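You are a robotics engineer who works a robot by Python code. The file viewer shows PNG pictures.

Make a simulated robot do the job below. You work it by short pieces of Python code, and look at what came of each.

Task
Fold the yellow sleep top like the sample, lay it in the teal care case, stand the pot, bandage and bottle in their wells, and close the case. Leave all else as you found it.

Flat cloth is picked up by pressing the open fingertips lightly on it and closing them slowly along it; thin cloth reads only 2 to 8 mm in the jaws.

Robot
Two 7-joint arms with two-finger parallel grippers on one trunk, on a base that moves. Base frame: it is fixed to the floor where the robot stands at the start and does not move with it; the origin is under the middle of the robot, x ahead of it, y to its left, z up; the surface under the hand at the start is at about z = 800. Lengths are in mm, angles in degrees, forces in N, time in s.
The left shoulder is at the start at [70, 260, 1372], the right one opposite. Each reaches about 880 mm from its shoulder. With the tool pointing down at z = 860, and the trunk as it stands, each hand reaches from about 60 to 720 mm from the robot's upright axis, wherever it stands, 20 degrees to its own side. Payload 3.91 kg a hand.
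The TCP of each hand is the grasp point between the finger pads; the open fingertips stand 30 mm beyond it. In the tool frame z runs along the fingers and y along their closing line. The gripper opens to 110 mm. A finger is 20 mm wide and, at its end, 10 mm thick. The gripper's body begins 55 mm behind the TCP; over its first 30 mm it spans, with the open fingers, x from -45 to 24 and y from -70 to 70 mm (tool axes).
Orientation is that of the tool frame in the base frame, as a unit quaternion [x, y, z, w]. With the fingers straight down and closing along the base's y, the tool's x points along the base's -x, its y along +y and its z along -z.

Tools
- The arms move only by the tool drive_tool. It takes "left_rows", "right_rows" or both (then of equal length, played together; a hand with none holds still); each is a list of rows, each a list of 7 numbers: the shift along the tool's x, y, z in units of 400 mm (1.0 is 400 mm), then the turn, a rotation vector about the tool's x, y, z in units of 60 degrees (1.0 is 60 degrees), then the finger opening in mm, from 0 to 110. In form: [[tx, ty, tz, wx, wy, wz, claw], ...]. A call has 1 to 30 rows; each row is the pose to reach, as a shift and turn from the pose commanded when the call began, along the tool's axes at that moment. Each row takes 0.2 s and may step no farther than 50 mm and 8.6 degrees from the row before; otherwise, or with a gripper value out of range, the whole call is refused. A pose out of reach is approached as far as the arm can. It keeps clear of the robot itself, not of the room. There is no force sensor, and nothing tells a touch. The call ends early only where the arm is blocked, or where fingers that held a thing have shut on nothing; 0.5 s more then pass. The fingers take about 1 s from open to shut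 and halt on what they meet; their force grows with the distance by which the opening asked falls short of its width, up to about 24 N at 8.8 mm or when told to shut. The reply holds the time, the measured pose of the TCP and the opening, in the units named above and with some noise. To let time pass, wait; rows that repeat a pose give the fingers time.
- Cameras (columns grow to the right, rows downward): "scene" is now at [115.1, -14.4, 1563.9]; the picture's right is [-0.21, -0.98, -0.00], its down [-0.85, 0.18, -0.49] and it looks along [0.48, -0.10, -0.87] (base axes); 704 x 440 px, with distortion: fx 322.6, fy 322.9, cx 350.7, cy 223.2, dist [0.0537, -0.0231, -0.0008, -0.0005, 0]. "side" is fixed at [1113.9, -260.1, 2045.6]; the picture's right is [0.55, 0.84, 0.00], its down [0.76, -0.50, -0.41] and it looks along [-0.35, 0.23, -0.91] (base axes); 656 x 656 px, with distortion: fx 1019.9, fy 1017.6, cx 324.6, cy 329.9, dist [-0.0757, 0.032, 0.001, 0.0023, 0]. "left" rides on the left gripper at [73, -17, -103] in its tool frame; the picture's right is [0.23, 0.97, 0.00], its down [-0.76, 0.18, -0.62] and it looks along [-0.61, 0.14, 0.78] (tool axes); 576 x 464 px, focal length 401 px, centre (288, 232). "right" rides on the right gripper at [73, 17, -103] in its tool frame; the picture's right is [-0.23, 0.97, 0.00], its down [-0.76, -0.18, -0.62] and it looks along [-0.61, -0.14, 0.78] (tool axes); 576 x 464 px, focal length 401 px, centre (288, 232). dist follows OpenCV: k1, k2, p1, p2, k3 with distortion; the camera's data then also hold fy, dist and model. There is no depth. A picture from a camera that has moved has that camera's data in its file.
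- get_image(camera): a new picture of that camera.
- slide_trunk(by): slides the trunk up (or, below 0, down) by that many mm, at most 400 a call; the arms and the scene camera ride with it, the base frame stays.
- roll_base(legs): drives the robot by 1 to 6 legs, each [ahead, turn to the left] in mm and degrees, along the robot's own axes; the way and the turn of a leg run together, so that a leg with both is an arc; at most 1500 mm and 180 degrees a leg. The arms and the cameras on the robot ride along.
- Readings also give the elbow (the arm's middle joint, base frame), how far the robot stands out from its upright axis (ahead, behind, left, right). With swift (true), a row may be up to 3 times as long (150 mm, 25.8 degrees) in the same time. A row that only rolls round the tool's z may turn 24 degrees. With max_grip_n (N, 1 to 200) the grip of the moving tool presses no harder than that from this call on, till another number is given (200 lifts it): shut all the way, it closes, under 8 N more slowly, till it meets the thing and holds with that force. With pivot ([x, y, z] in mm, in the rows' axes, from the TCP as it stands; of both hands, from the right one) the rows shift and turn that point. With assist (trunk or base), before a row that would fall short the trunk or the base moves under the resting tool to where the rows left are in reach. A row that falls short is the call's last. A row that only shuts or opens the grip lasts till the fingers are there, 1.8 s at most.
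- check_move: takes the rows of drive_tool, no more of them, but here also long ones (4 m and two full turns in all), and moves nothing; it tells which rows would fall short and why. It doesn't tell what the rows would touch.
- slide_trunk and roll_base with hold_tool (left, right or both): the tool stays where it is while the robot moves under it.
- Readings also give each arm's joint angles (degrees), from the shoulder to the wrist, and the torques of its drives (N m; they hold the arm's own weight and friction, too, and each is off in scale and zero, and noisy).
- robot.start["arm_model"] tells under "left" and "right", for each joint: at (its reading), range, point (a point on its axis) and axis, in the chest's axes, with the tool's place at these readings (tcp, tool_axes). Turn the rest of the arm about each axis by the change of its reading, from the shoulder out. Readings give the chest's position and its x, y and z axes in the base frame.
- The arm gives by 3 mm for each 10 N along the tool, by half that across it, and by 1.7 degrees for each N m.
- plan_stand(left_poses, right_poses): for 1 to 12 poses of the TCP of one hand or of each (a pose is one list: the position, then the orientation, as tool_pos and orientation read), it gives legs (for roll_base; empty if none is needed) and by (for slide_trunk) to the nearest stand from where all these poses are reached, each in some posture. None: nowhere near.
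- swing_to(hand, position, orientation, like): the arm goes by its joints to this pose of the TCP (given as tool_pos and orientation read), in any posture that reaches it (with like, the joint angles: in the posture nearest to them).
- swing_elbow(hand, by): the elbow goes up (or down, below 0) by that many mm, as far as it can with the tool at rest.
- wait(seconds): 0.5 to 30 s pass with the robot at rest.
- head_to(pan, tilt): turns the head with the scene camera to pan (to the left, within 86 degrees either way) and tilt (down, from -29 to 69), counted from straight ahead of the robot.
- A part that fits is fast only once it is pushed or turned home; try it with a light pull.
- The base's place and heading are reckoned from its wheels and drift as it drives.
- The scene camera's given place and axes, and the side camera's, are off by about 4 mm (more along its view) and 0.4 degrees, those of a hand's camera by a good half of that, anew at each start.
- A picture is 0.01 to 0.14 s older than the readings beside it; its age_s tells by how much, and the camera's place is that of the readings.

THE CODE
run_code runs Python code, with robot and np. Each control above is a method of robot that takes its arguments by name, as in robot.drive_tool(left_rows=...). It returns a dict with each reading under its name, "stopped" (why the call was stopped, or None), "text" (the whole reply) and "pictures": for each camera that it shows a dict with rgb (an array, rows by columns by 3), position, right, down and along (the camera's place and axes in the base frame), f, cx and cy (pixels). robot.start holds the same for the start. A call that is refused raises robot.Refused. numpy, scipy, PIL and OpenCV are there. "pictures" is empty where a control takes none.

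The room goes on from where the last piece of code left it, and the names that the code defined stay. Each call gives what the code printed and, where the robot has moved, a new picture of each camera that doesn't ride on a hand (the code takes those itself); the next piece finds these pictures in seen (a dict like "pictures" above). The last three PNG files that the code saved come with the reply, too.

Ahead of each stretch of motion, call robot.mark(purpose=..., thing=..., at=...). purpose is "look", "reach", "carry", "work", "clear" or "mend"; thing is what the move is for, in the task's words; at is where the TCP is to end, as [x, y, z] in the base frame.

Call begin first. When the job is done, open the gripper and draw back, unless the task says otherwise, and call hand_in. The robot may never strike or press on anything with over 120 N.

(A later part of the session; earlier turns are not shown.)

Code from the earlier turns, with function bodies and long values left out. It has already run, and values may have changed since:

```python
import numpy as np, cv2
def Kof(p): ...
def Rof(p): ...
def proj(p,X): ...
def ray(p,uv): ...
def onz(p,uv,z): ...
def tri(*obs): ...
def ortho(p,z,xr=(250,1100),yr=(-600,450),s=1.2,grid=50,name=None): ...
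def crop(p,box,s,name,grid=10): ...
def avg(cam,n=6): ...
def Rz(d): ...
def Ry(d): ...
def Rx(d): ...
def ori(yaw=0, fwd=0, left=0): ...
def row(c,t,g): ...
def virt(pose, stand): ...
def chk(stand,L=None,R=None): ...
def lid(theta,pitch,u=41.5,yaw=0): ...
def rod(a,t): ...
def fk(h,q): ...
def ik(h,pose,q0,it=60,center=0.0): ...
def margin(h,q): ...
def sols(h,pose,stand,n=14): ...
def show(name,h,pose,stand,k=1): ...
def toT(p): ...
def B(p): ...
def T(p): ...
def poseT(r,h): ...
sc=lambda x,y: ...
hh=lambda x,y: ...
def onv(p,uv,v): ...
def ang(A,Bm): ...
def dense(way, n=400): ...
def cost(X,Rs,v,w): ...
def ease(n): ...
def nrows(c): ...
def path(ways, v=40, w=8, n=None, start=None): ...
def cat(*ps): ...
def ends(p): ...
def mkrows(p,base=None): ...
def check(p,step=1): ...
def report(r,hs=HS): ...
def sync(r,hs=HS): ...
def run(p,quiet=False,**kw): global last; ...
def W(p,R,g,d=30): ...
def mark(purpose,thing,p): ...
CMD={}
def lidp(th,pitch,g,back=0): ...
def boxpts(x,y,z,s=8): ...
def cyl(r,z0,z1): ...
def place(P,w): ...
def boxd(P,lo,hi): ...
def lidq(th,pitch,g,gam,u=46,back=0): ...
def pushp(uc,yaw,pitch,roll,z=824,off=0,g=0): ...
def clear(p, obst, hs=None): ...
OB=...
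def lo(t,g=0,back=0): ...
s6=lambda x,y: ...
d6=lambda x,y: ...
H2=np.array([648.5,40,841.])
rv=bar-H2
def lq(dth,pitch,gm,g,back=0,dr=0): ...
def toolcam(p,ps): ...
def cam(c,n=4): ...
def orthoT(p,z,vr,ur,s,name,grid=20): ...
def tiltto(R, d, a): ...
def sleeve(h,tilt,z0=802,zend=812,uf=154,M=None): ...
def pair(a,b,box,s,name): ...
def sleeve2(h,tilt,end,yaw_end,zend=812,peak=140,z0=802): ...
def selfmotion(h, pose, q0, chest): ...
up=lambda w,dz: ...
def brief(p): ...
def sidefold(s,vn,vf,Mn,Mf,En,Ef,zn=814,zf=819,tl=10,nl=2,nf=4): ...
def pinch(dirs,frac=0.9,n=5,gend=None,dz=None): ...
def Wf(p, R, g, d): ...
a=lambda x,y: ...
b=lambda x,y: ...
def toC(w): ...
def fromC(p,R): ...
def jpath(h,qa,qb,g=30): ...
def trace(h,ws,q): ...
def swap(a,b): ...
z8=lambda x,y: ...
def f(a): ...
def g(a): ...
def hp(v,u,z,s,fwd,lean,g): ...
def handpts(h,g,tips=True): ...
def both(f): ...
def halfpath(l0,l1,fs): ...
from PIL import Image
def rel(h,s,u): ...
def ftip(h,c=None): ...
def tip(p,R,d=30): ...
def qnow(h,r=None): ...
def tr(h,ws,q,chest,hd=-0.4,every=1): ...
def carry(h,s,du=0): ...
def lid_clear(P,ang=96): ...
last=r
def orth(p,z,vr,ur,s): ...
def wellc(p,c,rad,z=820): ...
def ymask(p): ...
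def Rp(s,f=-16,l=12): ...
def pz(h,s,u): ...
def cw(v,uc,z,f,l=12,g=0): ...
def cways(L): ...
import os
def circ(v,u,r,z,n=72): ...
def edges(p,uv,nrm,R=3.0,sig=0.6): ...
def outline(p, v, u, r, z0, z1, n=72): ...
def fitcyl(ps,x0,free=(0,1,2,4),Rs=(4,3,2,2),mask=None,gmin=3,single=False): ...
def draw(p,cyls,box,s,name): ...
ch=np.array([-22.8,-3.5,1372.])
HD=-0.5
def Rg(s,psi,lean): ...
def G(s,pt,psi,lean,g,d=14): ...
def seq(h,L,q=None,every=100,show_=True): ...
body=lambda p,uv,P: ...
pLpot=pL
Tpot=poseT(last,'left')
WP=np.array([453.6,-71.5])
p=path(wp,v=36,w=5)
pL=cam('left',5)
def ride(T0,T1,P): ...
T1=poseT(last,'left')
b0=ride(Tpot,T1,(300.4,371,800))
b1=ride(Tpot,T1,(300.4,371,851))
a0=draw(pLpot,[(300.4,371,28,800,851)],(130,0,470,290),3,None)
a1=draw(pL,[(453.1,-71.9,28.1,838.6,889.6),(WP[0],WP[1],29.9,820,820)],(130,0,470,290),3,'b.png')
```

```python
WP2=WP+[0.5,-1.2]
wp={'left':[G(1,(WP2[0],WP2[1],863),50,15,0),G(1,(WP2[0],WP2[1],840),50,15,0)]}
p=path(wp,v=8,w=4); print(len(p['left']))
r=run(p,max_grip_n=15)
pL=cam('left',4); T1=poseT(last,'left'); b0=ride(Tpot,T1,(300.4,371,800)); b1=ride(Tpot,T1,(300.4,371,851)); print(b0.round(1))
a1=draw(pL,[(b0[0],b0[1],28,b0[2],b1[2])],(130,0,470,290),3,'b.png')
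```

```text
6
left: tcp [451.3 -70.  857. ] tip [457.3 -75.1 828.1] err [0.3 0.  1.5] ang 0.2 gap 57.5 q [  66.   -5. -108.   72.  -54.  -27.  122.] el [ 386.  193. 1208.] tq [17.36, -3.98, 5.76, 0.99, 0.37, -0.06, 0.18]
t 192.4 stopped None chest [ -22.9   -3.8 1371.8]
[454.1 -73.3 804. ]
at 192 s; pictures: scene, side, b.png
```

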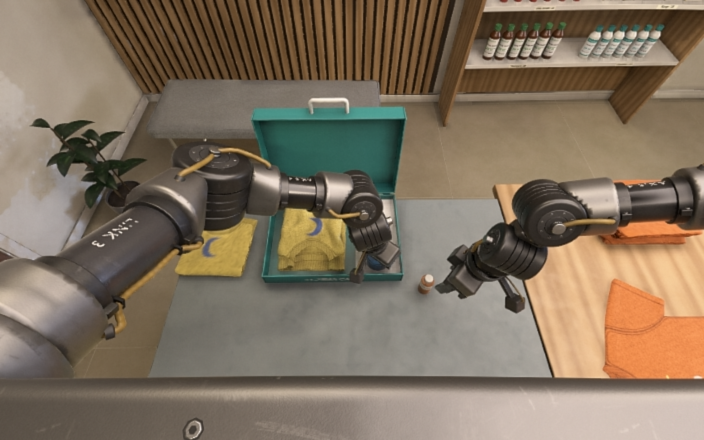

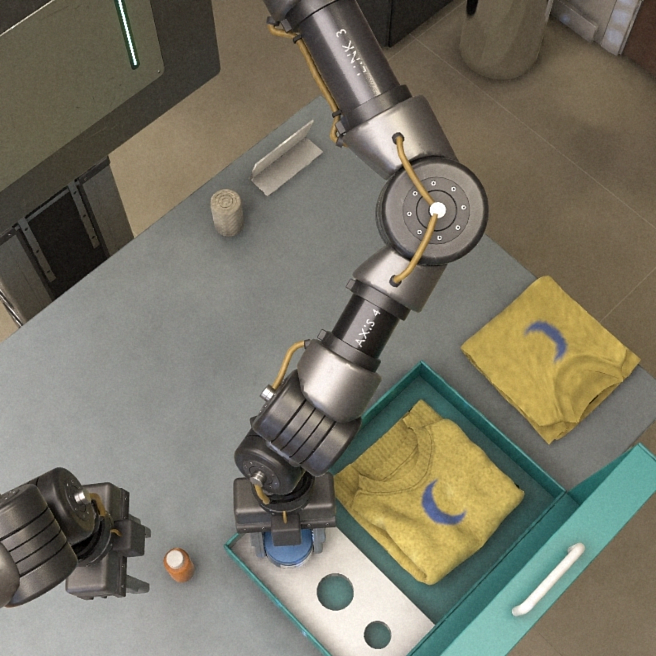

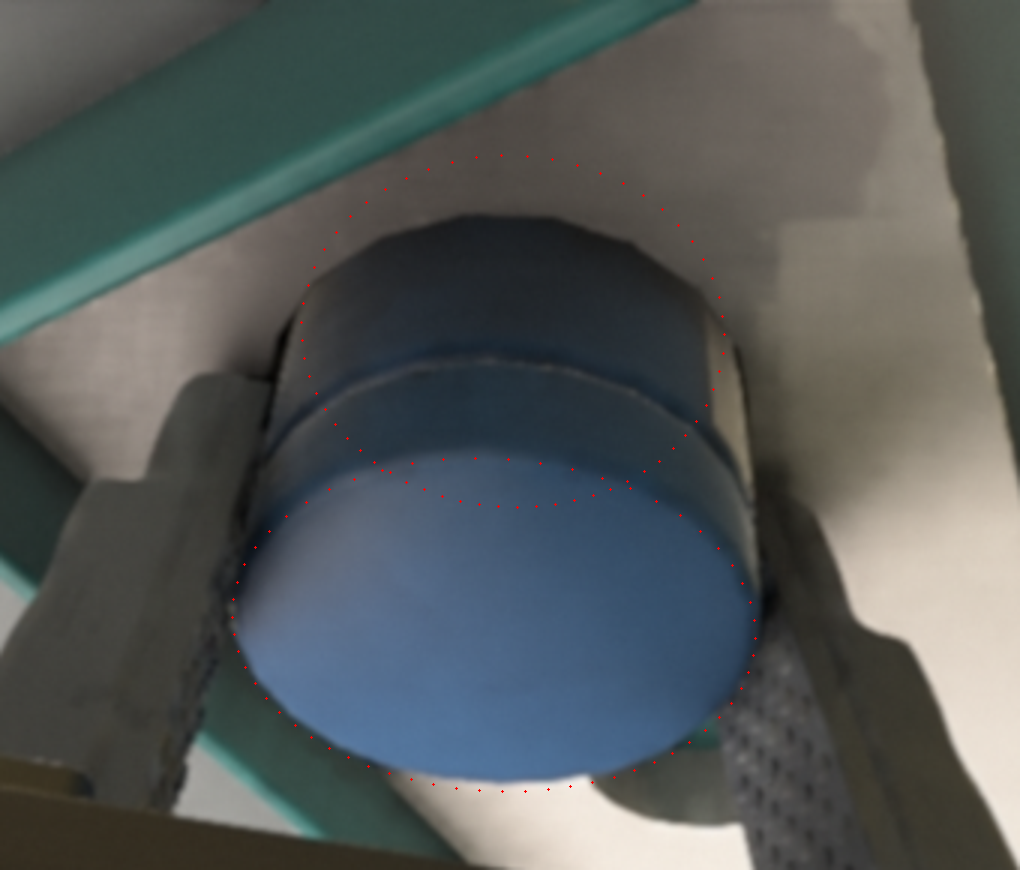

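```python
BAND=np.array([58.1,181.0])
for psi,lean in [(20,15),(0,15),(-20,15),(10,8)]:
    print(psi,lean)
    L=[('up',G(1,(450,-69,888),50,15,72)),('m',G(1,(370,-10,905),42,15,70)),('m2',G(1,(170,130,900),psi+8,lean,66)),('hover',G(1,(62,180,882),psi,lean,64)),('band',G(1,(*BAND,841),psi,lean,64)),('up',G(1,(75,175,875),psi,lean,0)),('m',G(1,(250,100,905),psi+15,lean,0)),('over',G(1,(533,-71,890),50,lean,0)),('well',G(1,(533,-71,845),50,lean,0))]
    seq('left',L)
    pp=path({'left':[w for _,w in L[:5]]},v=38,w=6); brief(pp)
```

```text
20 15
l up [  70.   -3. -105.   81.  -61.  -28.  129.] err 0.0 el [ 397.  207. 1234.]
l m [  70.    6. -107.  106.  -66.  -36.  137.] err 0.0 el [ 401.  266. 1234.]
l m2 [  69.   -4. -146.  141.  -66.  -69.  171.] err 0.1 el [ 390.  213. 1215.]
l hover [  32.   35. -116.  143.  -64.  -85.  108.] err 0.2 el [ 206.  453. 1089.]
l band [  41.   13. -142.  134.  -83.  -88.  157.] err 0.1 el [ 274.  321. 1075.]
l up [  45.   24. -134.  141.  -59.  -85.  123.] err 0.0 el [ 282.  390. 1105.]
l m [  66.   16. -117.  133.  -72.  -53.  148.] err 0.4 el [ 381.  332. 1208.]
l over [  71.   -6. -104.   60.  -57.  -17.  114.] err 0.0 el [ 397.  185. 1244.]
l well [  67.   -9. -107.   52.  -51.  -16.  109.] err 0.0 el [ 383.  171. 1218.]
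0 15
l up [  70.   -3. -105.   81.  -61.  -28.  129.] err 0.0 el [ 397.  207. 1234.]
l m [  70.    6. -107.  106.  -66.  -36.  137.] err 0.0 el [ 401.  266. 1234.]
l m2 [  60.   20. -122.  140.  -67.  -60.  119.] err 0.0 el [ 353.  363. 1174.]
l hover [ 21.  44. -96. 143. -63. -73.  71.] err 0.1 el [ 150.  496. 1096.]
l band [-29.  39. -36. 134. -52. -66.  14.] err 0.1 el [ -80.  483. 1094.]
l up [ 15.  40. -83. 142. -83. -70.  83.] err 0.1 el [ 131.  478. 1075.]
l m [ 54.  25. -97. 132. -80. -47. 115.] err 0.1 el [ 332.  388. 1158.]
l over [ 63.  -5. -86.  57. -64. -30. 102.] err 0.0 el [ 383.  194. 1206.]
l well [ 60.  -7. -89.  50. -56. -27.  96.] err 0.0 el [ 370.  181. 1187.]
-20 15
l up [  70.   -3. -105.   81.  -61.  -28.  129.] err 0.0 el [ 397.  207. 1234.]
l m [  70.    6. -107.  106.  -66.  -36.  137.] err 0.0 el [ 401.  266. 1234.]
l m2 [  61.   24. -120.  139.  -61.  -51.   90.] err 0.0 el [ 352.  387. 1186.]
l hover [  40.   36. -118.  143.  -60.  -68.   68.] err 0.1 el [ 243.  456. 1115.]
l band [ 17.  47. -94. 134. -44. -64.  29.] err 0.1 el [ 129.  514. 1105.]
l up [  35.   38. -108.  141.  -67.  -64.   67.] err 0.0 el [ 223.  464. 1107.]
l m [  59.   26. -102.  129.  -70.  -39.   89.] err 0.1 el [ 346.  397. 1185.]
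l over [ 65.  -5. -91.  58. -62. -26. 105.] err 0.0 el [ 387.  192. 1215.]
l well [ 62.  -7. -94.  50. -55. -24.  99.] err 0.0 el [ 373.  179. 1194.]
10 8
l up [  70.   -3. -105.   81.  -61.  -28.  129.] err 0.0 el [ 397.  207. 1234.]
l m [  70.    6. -107.  106.  -66.  -36.  137.] err 0.0 el [ 401.  266. 1234.]
l m2 [  64.    4. -129.  141.  -83.  -55.  160.] err 0.0 el [ 379.  260. 1187.]
l hover [  54.   -4. -146.  143.  -83.  -65.  171.] err 14.6 el [ 338.  214. 1132.]
l band [  50.   -3. -146.  136.  -83.  -66.  171.] err 19.2 el [ 320.  218. 1111.]
l up [  55.   -4. -146.  142.  -83.  -65.  171.] err 12.2 el [ 341.  210. 1137.]
l m [  70.   12. -118.  130.  -72.  -42.  141.] err 7.2 el [ 395.  309. 1229.]
l over [  73.  -13. -108.   49.  -61.   -6.  113.] err 0.0 el [ 391.  144. 1258.]
l well [  68.  -16. -112.   38.  -56.   -4.  108.] err 0.0 el [ 372.  123. 1228.]
at 192 s; pictures: scene, side
```

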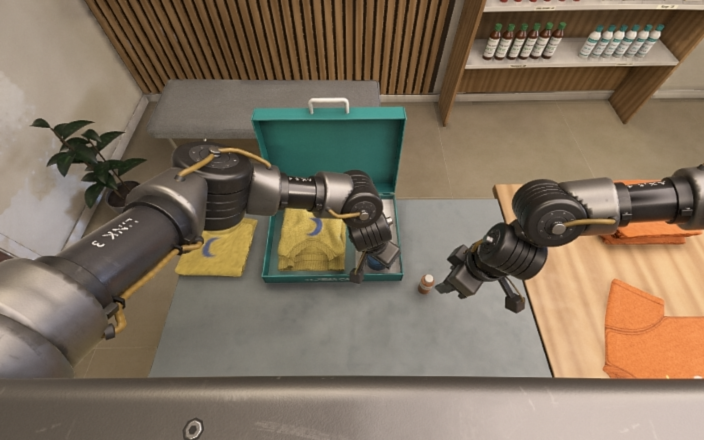

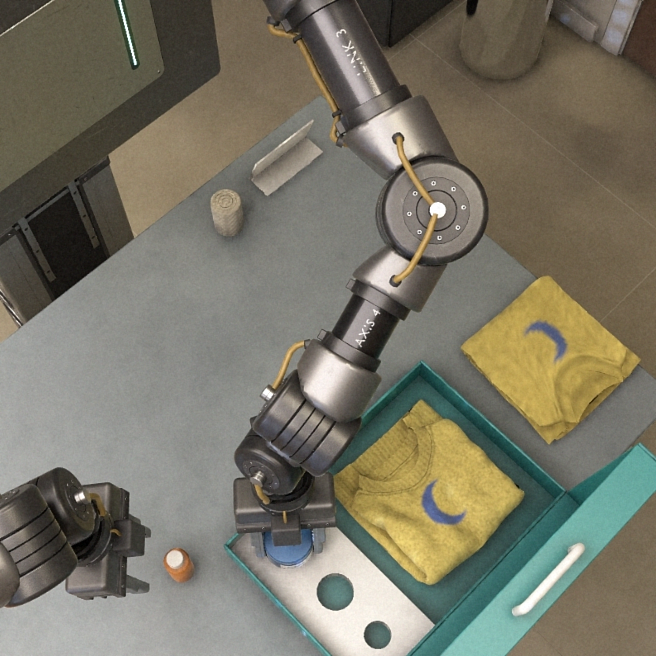

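```python
c=CMD['left']; psiB=-28
pl=[(c[0],c[1],72)]+path({'left':[G(1,(452,-71,874),50,15,72),G(1,(415,-35,902),42,15,70),G(1,(290,80,908),8,15,68),G(1,(150,165,895),psiB+6,15,66),G(1,(61,181,882),psiB,15,64)]},v=38,w=6.5,start={'left':(c[0],c[1],72)})['left']
n=len(pl); print(n)
BOT=np.array([383.3,-183.6])
pr=path({'right':[G(-1,(379,-190,897),42,15,50)]},n=4)['right']
pr=[CMD['right']]*(n-4)+pr
p={'left':pl,'right':pr}
OB['pot']=((425,-102,800),(483,-44,856)); OB['bandage']=((37,160,800),(79,202,858))
brief(p); clear(p,OB); tr('left',pl,qnow('left'),ch,hd=HD,every=3)
```

```text
18
{'hands': (74.0, 1), 'l-table': (23.9, 0), 'l-case': (-17.1, 0), 'l-bottle': (57.3, 0), 'l-bandage': (8.0, 17), 'l-pot': (-3.6, 1), 'l-sign': (40.9, 17), 'l-top': (33.3, 0), 'r-bottle': (14.6, 17)}
l 0 [457. -75. 826.] [  65.   -5. -109.   72.  -53.  -27.  122.] err 0.0 0.0 el [ 384.  196. 1207.]
l 3 [421. -41. 888.] [  71.    3. -106.   93.  -62.  -30.  129.] err 0.0 0.0 el [ 403.  244. 1241.]
l 6 [355.  22. 893.] [  72.   13. -110.  112.  -59.  -33.  117.] err 0.0 0.0 el [ 400.  312. 1244.]
l 9 [283.  82. 894.] [  70.   21. -115.  126.  -57.  -38.  101.] err 0.0 0.0 el [ 384.  369. 1237.]
l 12 [198. 140. 887.] [  65.   29. -120.  136.  -55.  -45.   80.] err 0.0 0.0 el [ 350.  420. 1211.]
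l 15 [102. 173. 875.] [  53.   32. -125.  142.  -55.  -59.   67.] err 0.0 0.0 el [ 304.  436. 1157.]
l 17 [ 59. 178. 868.] [  46.   32. -126.  142.  -55.  -66.   62.] err 0.0 0.0 el [ 274.  438. 1127.]
at 192 s; pictures: scene, side
```

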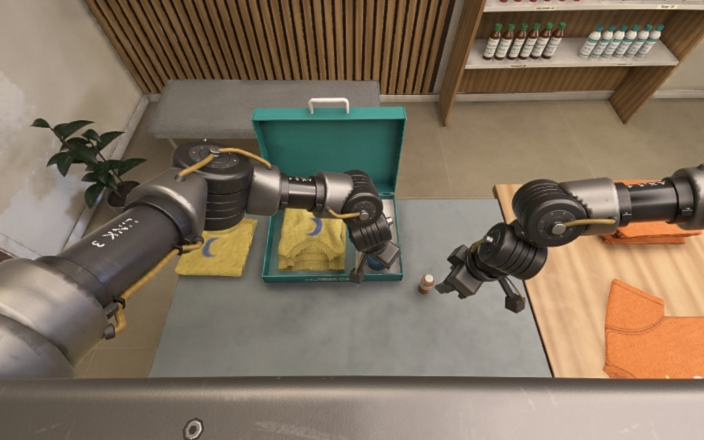

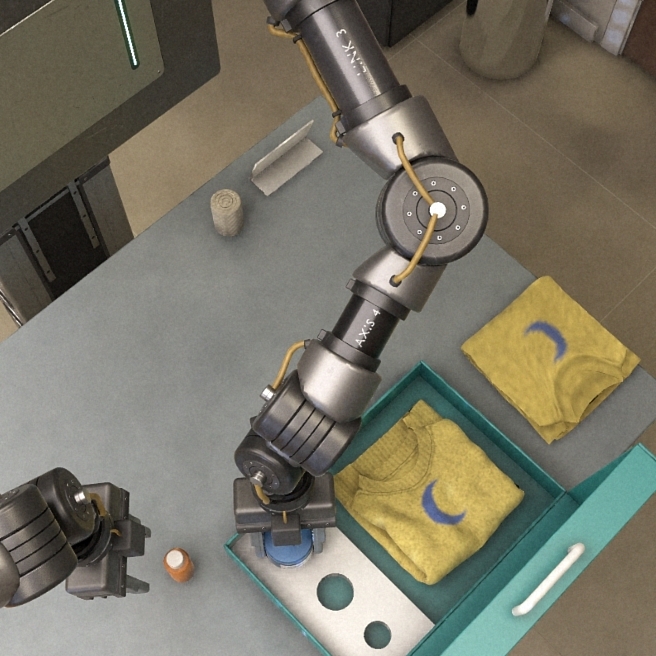

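```python
mark('clear','pot',pl[2][0])
r=run({'left':pl[:3]},quiet=True) if False else None
mark('reach','bandage',G(1,(*BAND,841),psiB,15,64)[0])
r=run(p)
pL=cam('left',4); pR=cam('right',4); pH=cam('scene',6); pS=cam('side',6)
pair(pL,pR,(0,0,576,340),1.6,'b.png')
crop(pS,(220,470,420,656),5,'c.png',20)
```

```text
left: tcp [ 63.1 184.6 898.1] tip [ 59.6 177.7 869.1] err [ 0.1 -0.1  0.6] ang 0.4 gap 63.4 q [  46.   32. -126.  142.  -55.  -66.   62.] el [ 276.  436. 1126.] tq [7.29, 2.71, 0.28, 5.44, 0.26, 0.18, 0.23]
right: tcp [ 376.7 -193.7  912.8] tip [ 381.9 -187.8  883.9] err [ 0.5 -0.6  0.3] ang 0.3 gap 50.7 q [  70.   37. -110.  118.  -52.  -35.  110.] el [ 340. -473. 1253.] tq [18.62, 1.58, 5.94, 3.01, 0.59, 0.08, -0.15]
t 196.7 stopped None chest [ -22.7   -3.9 1371.2]
at 197 s; pictures: scene, side, b.png, c.png
```

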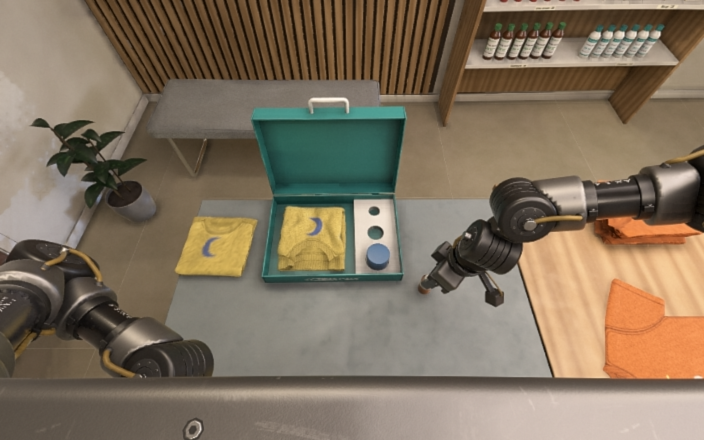

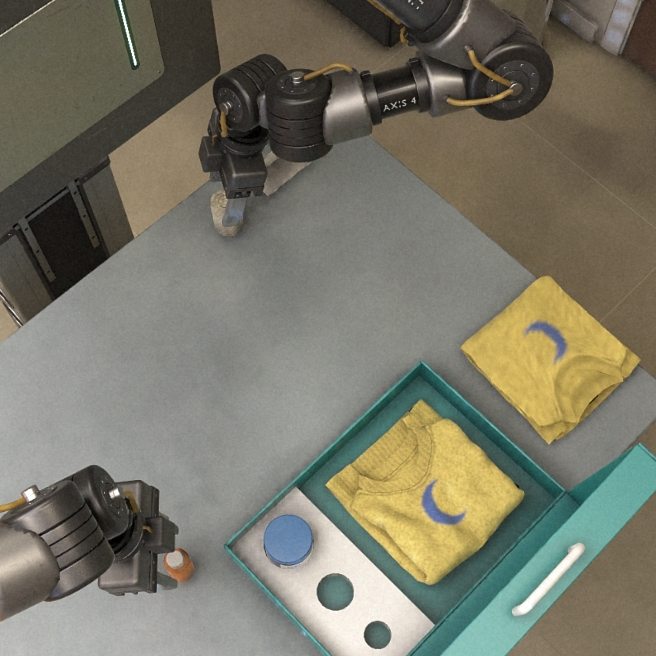

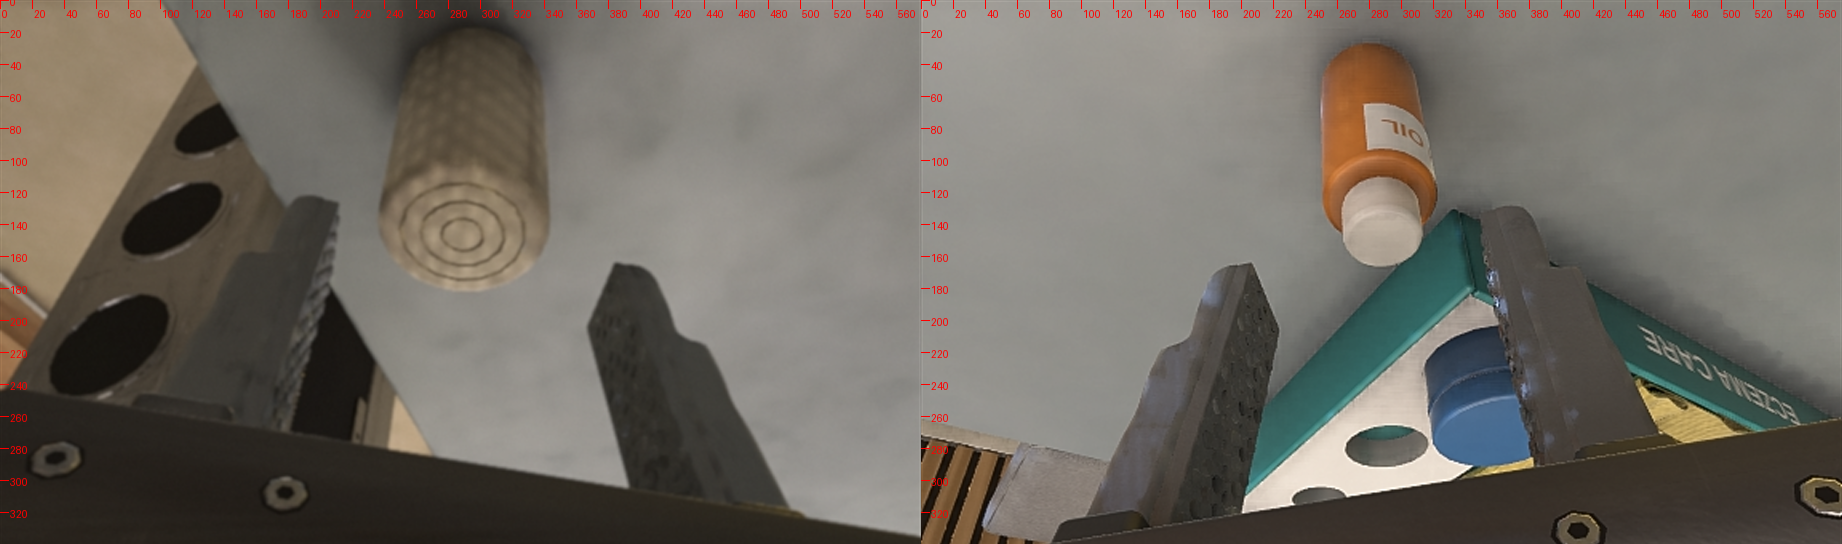

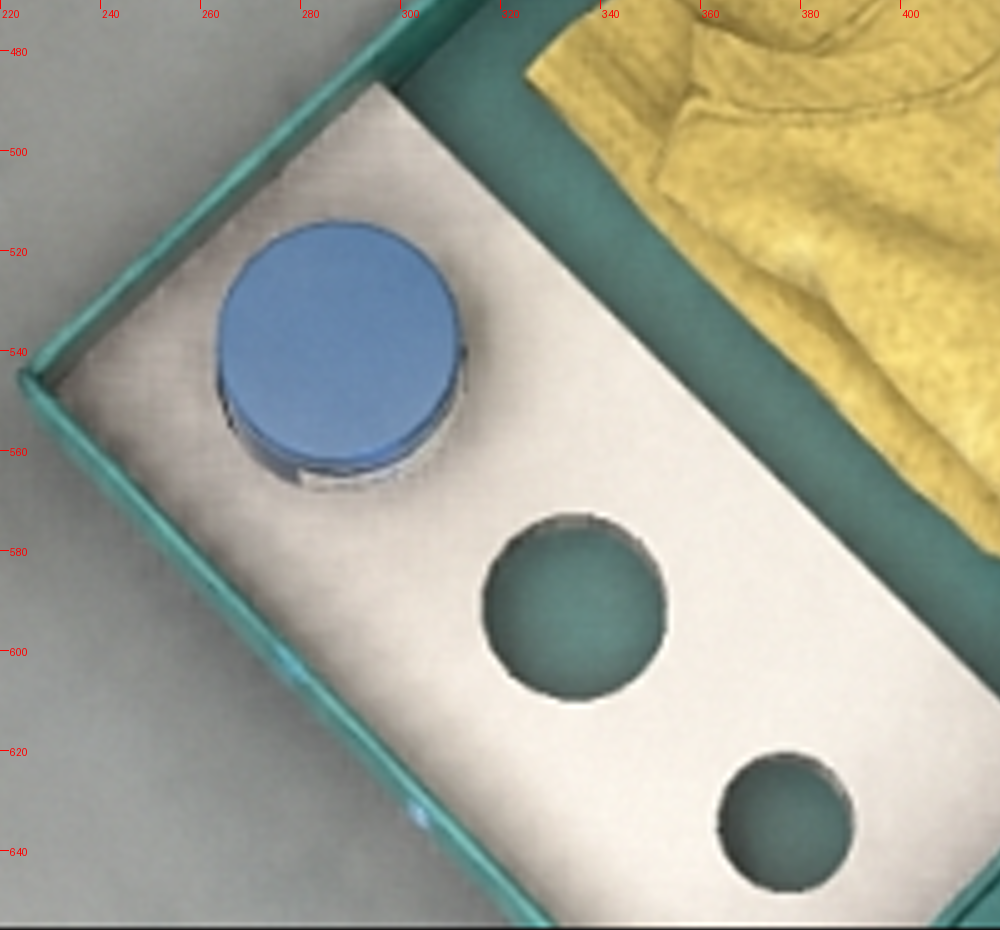

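```python
fb=fitcyl([pL],(58.1,181,20.5,800,857.6),Rs=(8,5,3,2),gmin=1.5); print('band',fb)
ft=fitcyl([pR],(383.3,-183.5,14.9,800,853),free=(0,1,2),mask=body,Rs=(6,4,3,2)); print('bottle',ft)
print('wells R',fitcyl([pR],(533,-70.6,22,820,820),free=(0,1,2),single=True,Rs=(4,3,2)))
print('pot top S',fitcyl([pS],(454,-73,28.5,855,855),free=(0,1,2),single=True,Rs=(2,1.5)),'H',fitcyl([pH],(454,-73,28.5,855,855),free=(0,1,2),single=True,Rs=(2,1.5)))
a1=draw(pR,[tuple(ft[0])],(210,0,370,200),4,None); a2=draw(pL,[tuple(fb[0])],(200,0,400,200),4,None)
Image.fromarray(np.hstack([a1,a2])).save('two.png')
```

```text
band (array([ 58.1, 179.9,  20.8, 800. , 857.7]), 0.25, 132)
bottle (array([ 383.3, -183.5,   14.9,  800. ,  853. ]), 0.26, 75)
wells R (array([532.6, -71. ,  21.9, 820. , 820. ]), 0.02, 72)
pot top S (array([453.8, -71.6,  28.3, 855. , 855. ]), 0.25, 70) H (array([454.5, -71.3,  28.3, 855. , 855. ]), 0.19, 71)
at 197 s; pictures: two.png
```

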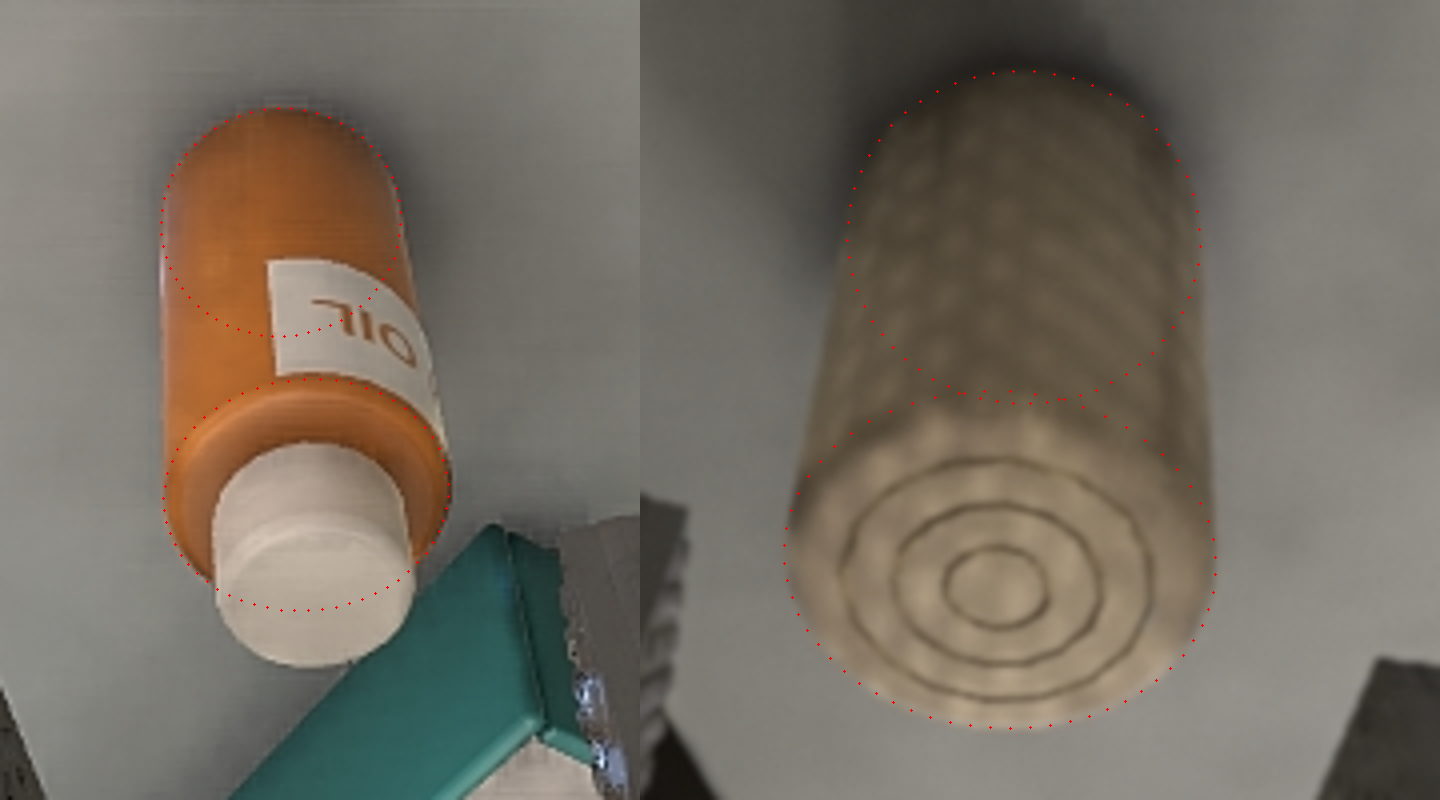

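```python
BAND=np.array([58.1,180.1]); BOT=np.array([383.3,-183.5])
wl=G(1,(*BAND,841),psiB,15,60); wr=G(-1,(BOT[0]-0.4,BOT[1]+0.5,837),42,15,46)
p=path({'left':[wl],'right':[wr]},v=16,w=4)
p['left']+=[(wl[0],wl[1],0)]; p['right']+=[(wr[0],wr[1],0)]
print(len(p['left'])); brief(p); clear(p,{k:OB[k] for k in ('table','sign','case')})
mark('reach','bandage',wl[0])
r=run(p,max_grip_n=10)
pL=cam('left',5); pR=cam('right',5)
Tband=poseT(last,'left'); Tbot=poseT(last,'right'); pLb=pL; pRb=pR
notf=lambda p,uv,P: (uv[:,1]<135)|(uv[:,1]>215)
fb=fitcyl([pL],(58.1,179.9,20.8,800,857.7),free=(0,1),Rs=(6,4,3,2),gmin=1.5,mask=notf); print('band',fb)
ft=fitcyl([pR],(383.3,-183.5,14.9,800,853),free=(0,1),mask=lambda p,uv,P: uv[:,1]<140,Rs=(6,4,3,2)); print('bottle',ft)
a1=draw(pR,[tuple(ft[0])],(180,50,400,290),3.6,None); a2=draw(pL,[tuple(fb[0])],(180,50,400,290),3.6,None)
Image.fromarray(np.hstack([a2,a1])).save('two2.png')
```

```text
7
{'hands': (350.0, 6), 'l-table': (24.9, 6), 'l-sign': (29.6, 5), 'r-table': (20.9, 6), 'r-case': (37.5, 5)}
left: tcp [ 60.1 184.3 856.6] tip [ 56.5 177.5 827.6] err [0.  0.6 0.1] ang 0.3 gap 41.1 q [  31.   43. -111.  134.  -43.  -62.   32.] el [ 194.  492. 1112.] tq [4.6, 6.28, 0.99, 5.18, 0.23, 0.2, 0.16]
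right: tcp [ 379.8 -186.1  852.7] tip [ 385.  -180.1  823.8] err [-0.3  0.   0.2] ang 0.3 gap 29.4 q [  63.   35. -111.  108.  -42.  -35.  100.] el [ 330. -459. 1214.] tq [18.23, 2.25, 5.45, 3.63, 0.5, 0.06, -0.12]
t 199.9 stopped None chest [ -22.9   -3.6 1371.6]
band (array([ 58.8, 180.1,  20.8, 800. , 857.7]), 0.42, 95)
bottle (array([ 382.8, -183.8,   14.9,  800. ,  853. ]), 0.22, 54)
at 200 s; pictures: scene, side, two2.png
```

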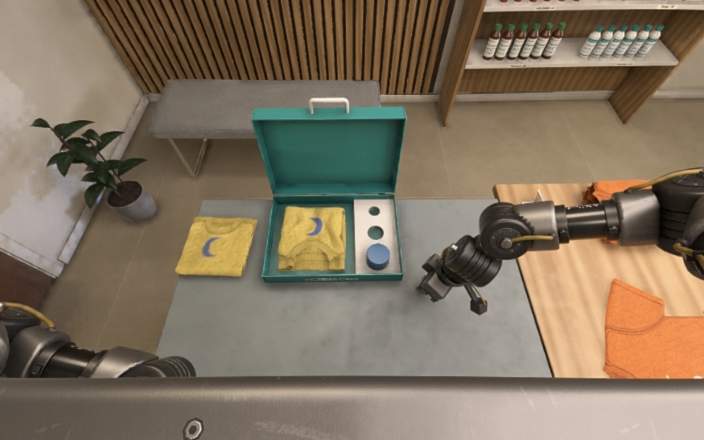

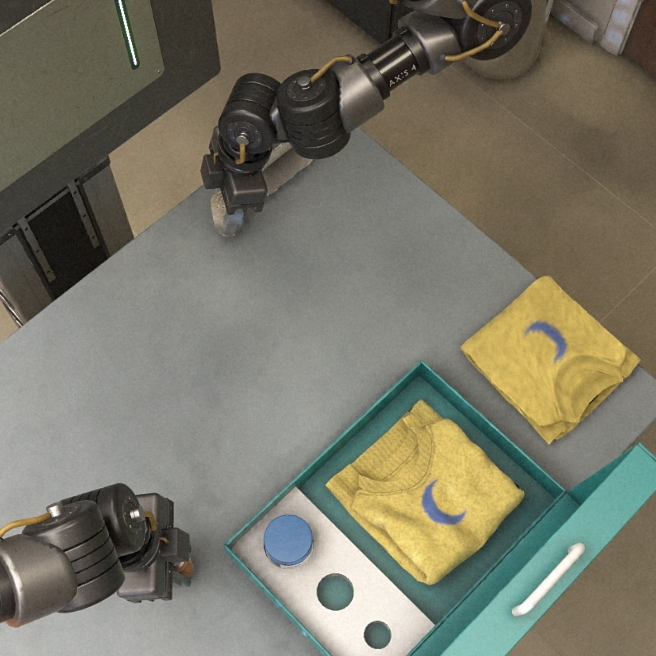

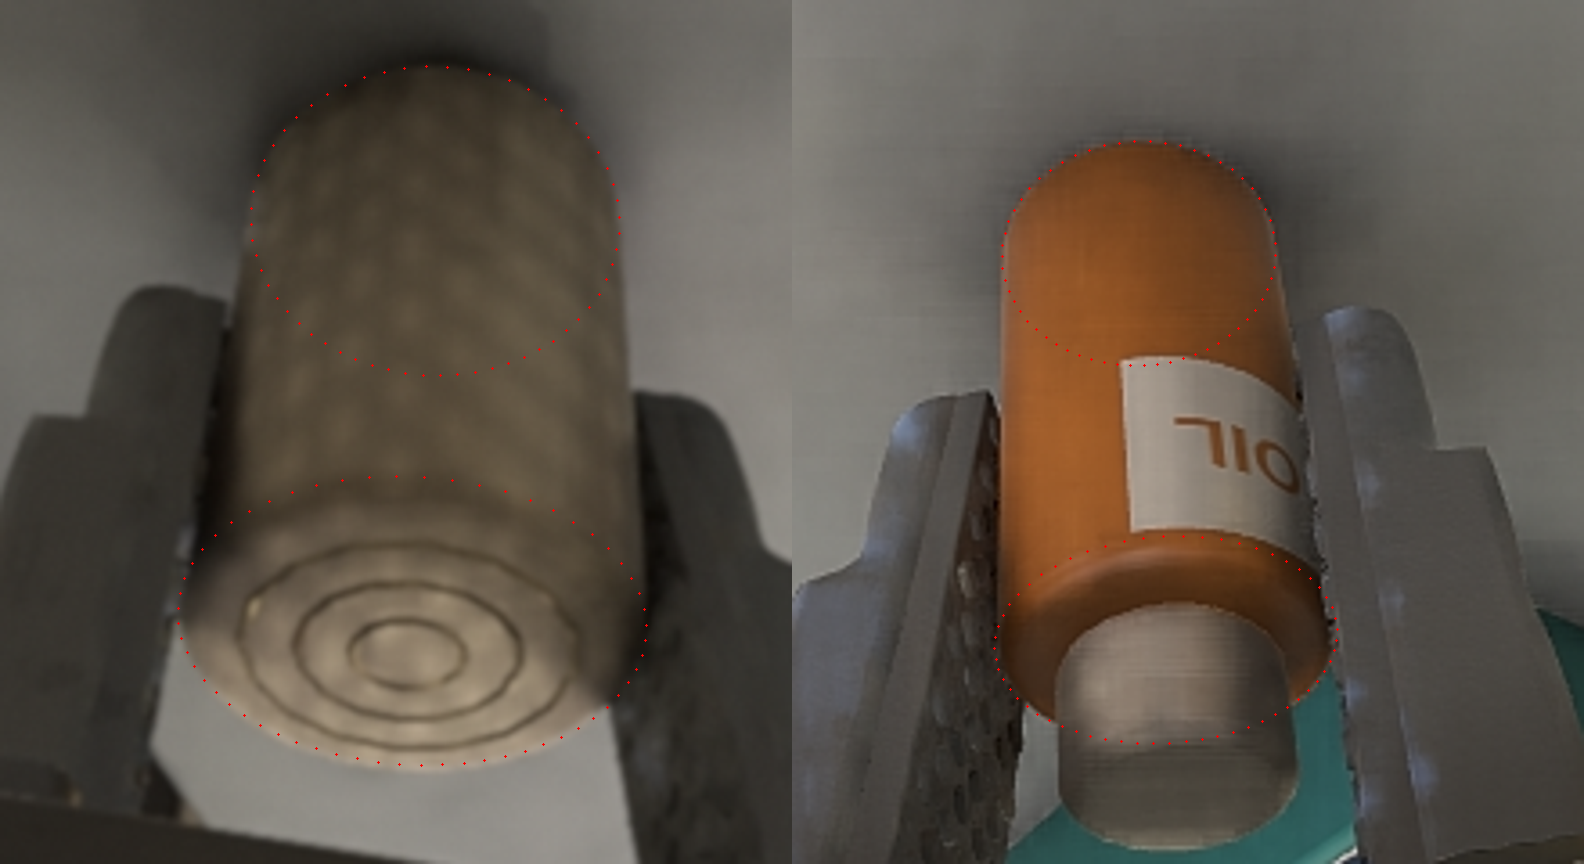

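```python
WB=np.array([533.8,-72.0])
wp={'left':[G(1,(64,179,864),psiB,15,0),G(1,(150,160,892),psiB+8,15,0),G(1,(300,90,908),10,15,0),G(1,(440,10,912),38,15,0),G(1,(520,-55,902),48,15,0),G(1,(WB[0],WB[1],876),50,15,0)]}
p=path(wp,v=36,w=6); print(len(p['left'])); brief(p); clear(p,{k:OB[k] for k in ('table','sign','case','pot','top')})
for w in p['left']: print((w[0]+w[1][:,2]*16-[0,0,41]).round(),end='')
print(lid_clear(place(handpts('left',42),p['left'][-1])))
```

```text
19
{'hands': (89.0, 18), 'l-table': (43.2, 0), 'l-sign': (48.2, 0), 'l-case': (18.9, 18), 'l-pot': (38.5, 16), 'l-top': (57.4, 14)}
[ 62. 179. 818.][ 88. 174. 837.][121. 167. 846.][153. 159. 851.][182. 149. 856.][210. 136. 860.][239. 122. 863.][267. 107. 865.][295.  93. 867.][324.  78. 868.][353.  62. 869.][381.  46. 870.][409.  30. 871.][437.  12. 871.][464.  -7. 870.][491. -28. 868.][516. -51. 862.][530. -66. 847.][534. -72. 835.]{'top': 115.4, 'wl': 228.3, 'wr': 109.9, 'wf': 122.9, 'wb': 88.1}
at 200 s; pictures: scene, side
```

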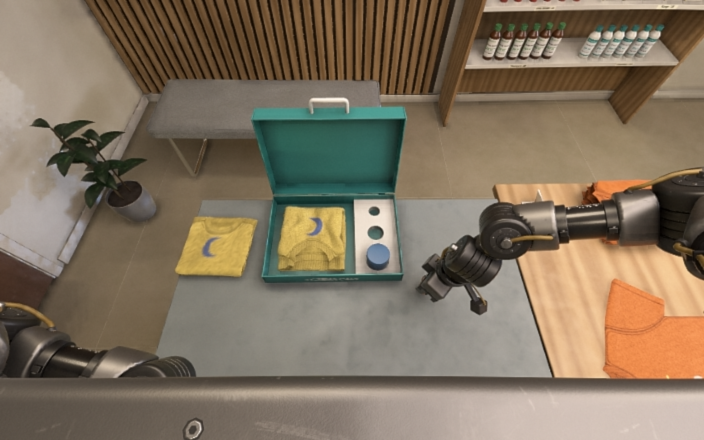

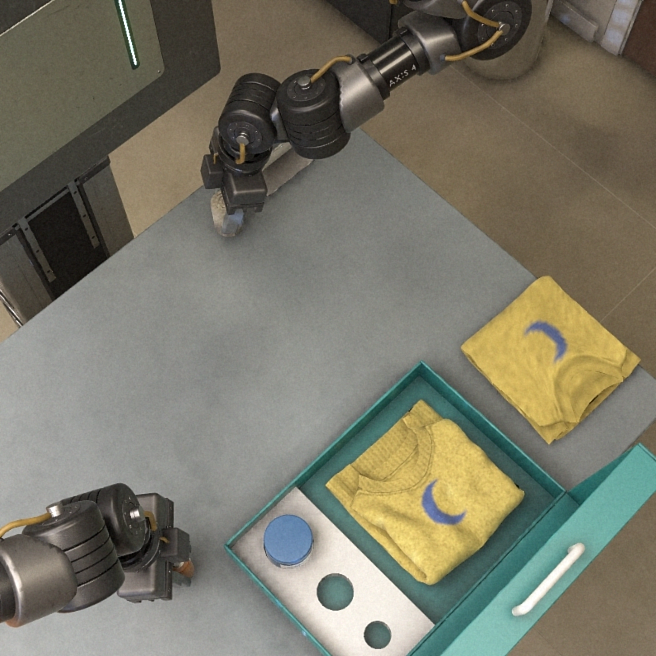

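```python
mark('carry','bandage',G(1,(WB[0],WB[1],845),50,15,0)[0])
r=run(p,max_grip_n=10)
pL=cam('left',6)
T1=poseT(last,'left'); b0=ride(Tband,T1,(58.8,180.1,800)); b1=ride(Tband,T1,(58.8,180.1,857.7)); print(b0.round(1),b1.round(1))
fw=fitcyl([pL],(WB[0],WB[1],22,820,820),free=(0,1),single=True,mask=lambda p,uv,P: uv[:,1]<85,Rs=(5,3,2)); print('well',fw)
fb=fitcyl([pL],(b0[0],b0[1],20.8,b0[2],b1[2]),free=(0,1),Rs=(4,3,2),gmin=1.5,mask=notf); print('band',fb)
a1=draw(pL,[tuple(fb[0]),tuple(fw[0])],(190,20,410,290),3.8,'band1.png')
```

```text
left: tcp [529.9 -69.9 892.9] tip [536.  -74.9 864. ] err [-0.8 -0.6  1.4] ang 0.4 gap 41.1 q [  70.   -7. -104.   58.  -55.  -18.  112.] el [ 395.  179. 1235.] tq [19.99, -3.08, 5.83, 0.89, 0.52, -0.16, 0.15]
t 204.2 stopped None chest [ -22.8   -3.7 1371. ]
[534.1 -72.2 836.3] [533.7 -72.  894. ]
well (array([534.1, -72.5,  22. , 820. , 820. ]), 0.25, 33)
band (array([534. , -73.5,  20.8, 836.3, 894. ]), 0.28, 94)
at 204 s; pictures: scene, side, band1.png
```

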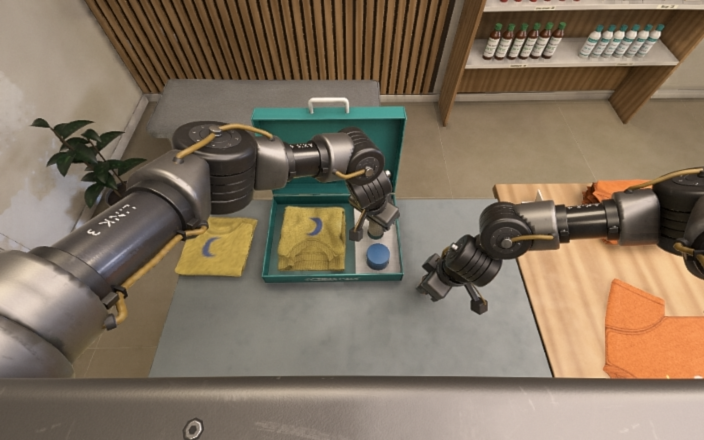

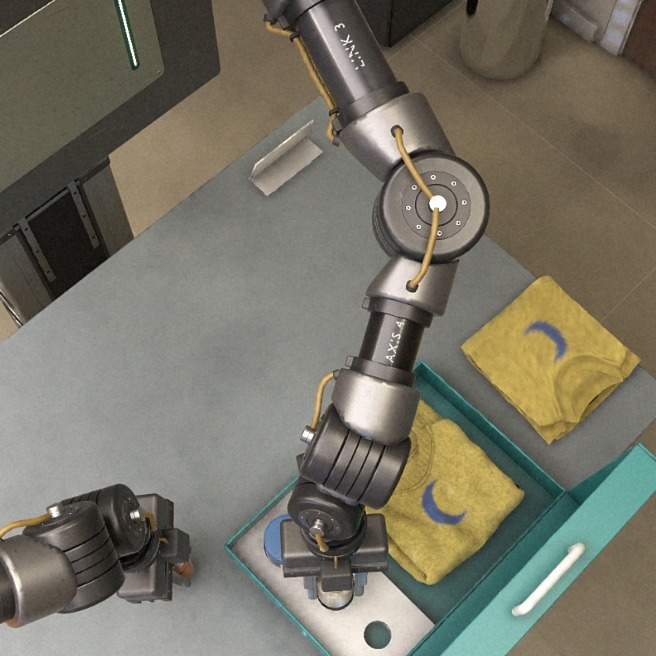

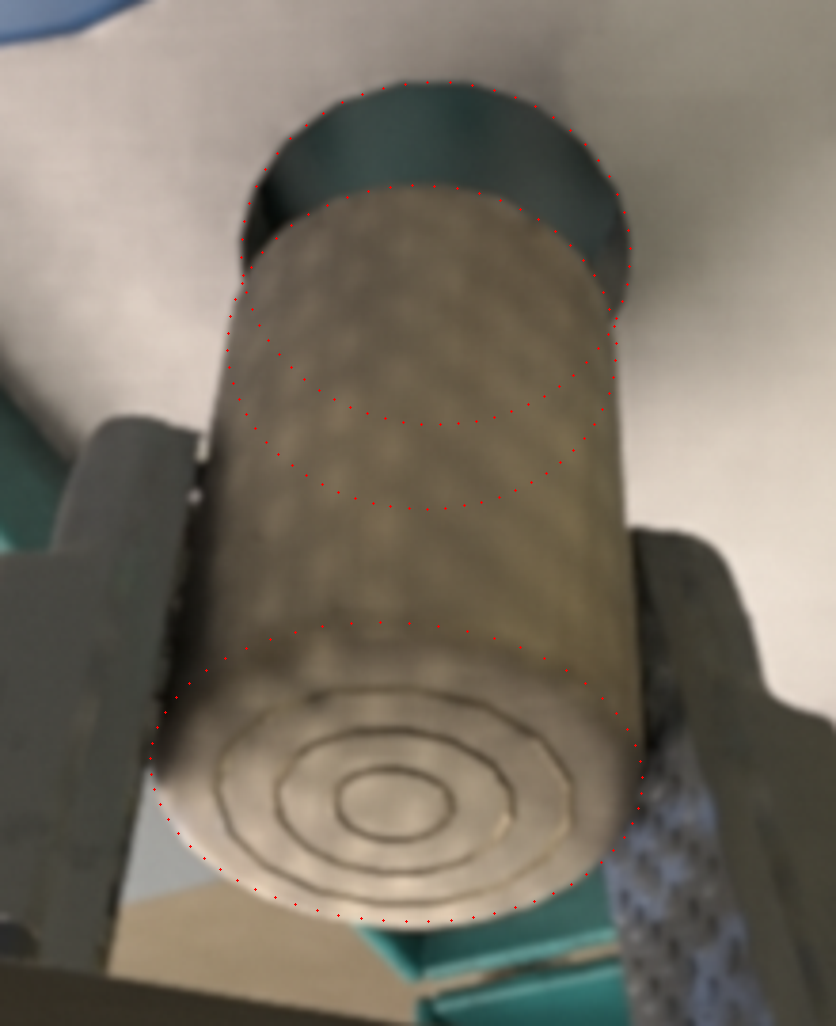

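```python
WB2=WB+[0.2,0.7]
p=path({'left':[G(1,(WB2[0],WB2[1],865),50,15,0),G(1,(WB2[0],WB2[1],843.3),50,15,0)]},v=8,w=4)
r=run(p,max_grip_n=10)
pL=cam('left',4); T1=poseT(last,'left'); b0=ride(Tband,T1,(58.8,180.1,800)); b1=ride(Tband,T1,(58.8,180.1,857.7)); print(b0.round(1))
a1=draw(pL,[(b0[0],b0[1],20.8,b0[2],b1[2])],(190,20,410,290),3.5,'band2.png')
```

```text
left: tcp [530.3 -69.  860.6] tip [536.4 -74.  831.7] err [-0.5 -0.3  1.8] ang 0.4 gap 41.1 q [  66.   -8. -106.   52.  -52.  -17.  108.] el [ 385.  169. 1215.] tq [18.64, -4.03, 4.45, 0.86, 0.63, -0.05, 0.23]
t 205.7 stopped None chest [ -23.    -3.7 1371. ]
[534.6 -71.3 804. ]
at 206 s; pictures: scene, side, band2.png
```

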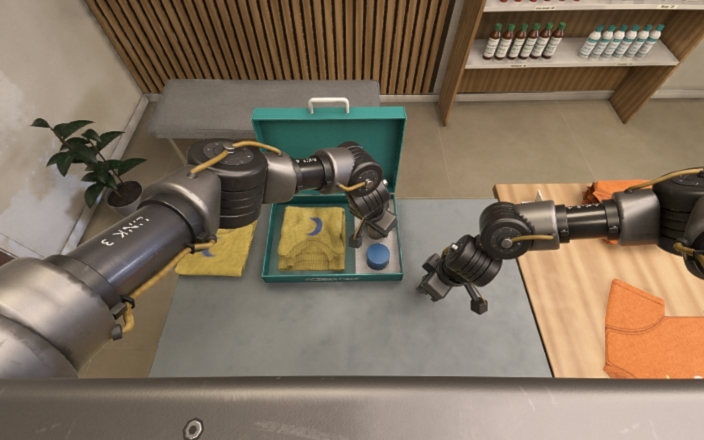

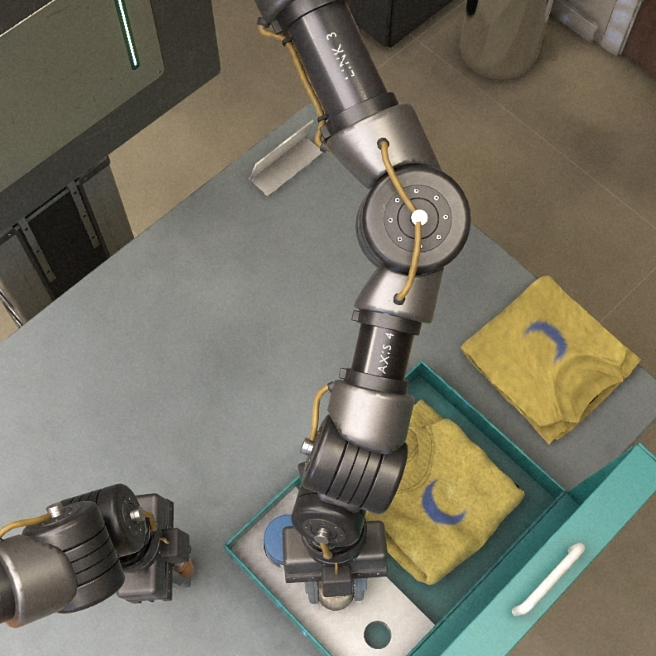

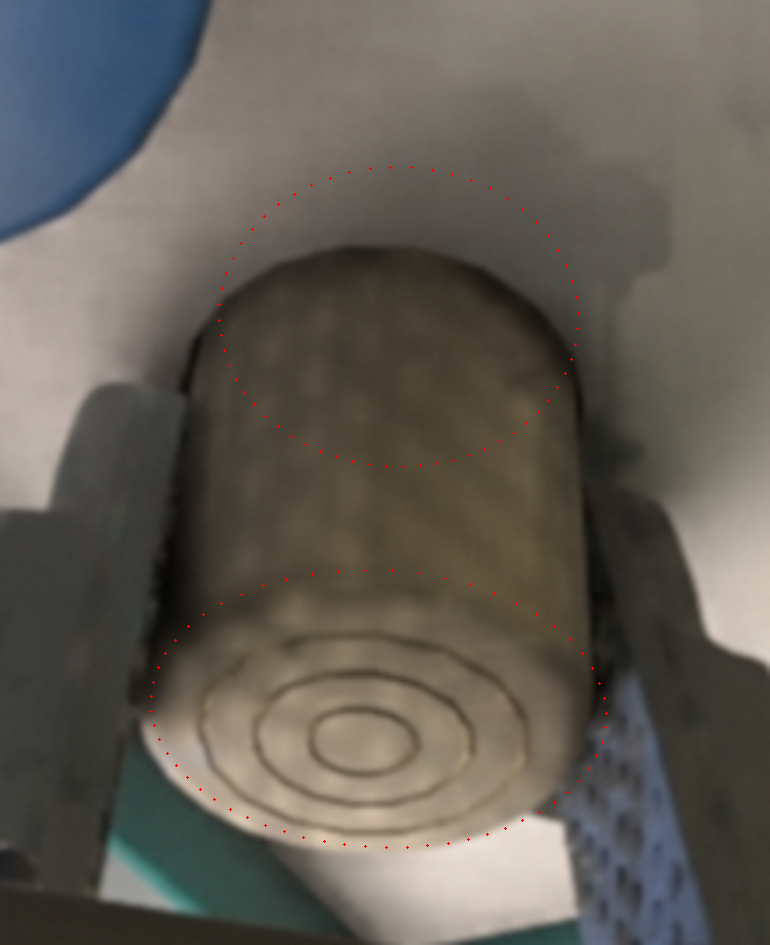

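```python
print(H2,rv)
for d in (6,-40,-91):
    w=lq(d,38,28,12); print(d,w[0].round(1),(w[0]+w[1][:,2]*16).round(1),w[1].round(2).tolist())
crop(pS,(470,420,656,656),4,'h1.png',20); crop(pH,(280,85,380,135),10,'h2.png',10)
```

```text
[648.5  40.  841. ] [ 27.3   0.  273.8]
6 [ 693.2   47.5 1119.1] [ 704.3   40.  1110.4] [[0.37, 0.62, 0.7], [0.88, 0.0, -0.47], [-0.29, 0.79, -0.54]]
-40 [ 482.3   47.5 1077. ] [ 493.4   40.  1068.3] [[0.37, 0.62, 0.7], [0.88, 0.0, -0.47], [-0.29, 0.79, -0.54]]
-91 [363.1  47.5 872.3] [374.3  40.  863.6] [[0.37, 0.62, 0.7], [0.88, 0.0, -0.47], [-0.29, 0.79, -0.54]]
at 206 s; pictures: h1.png, h2.png
```

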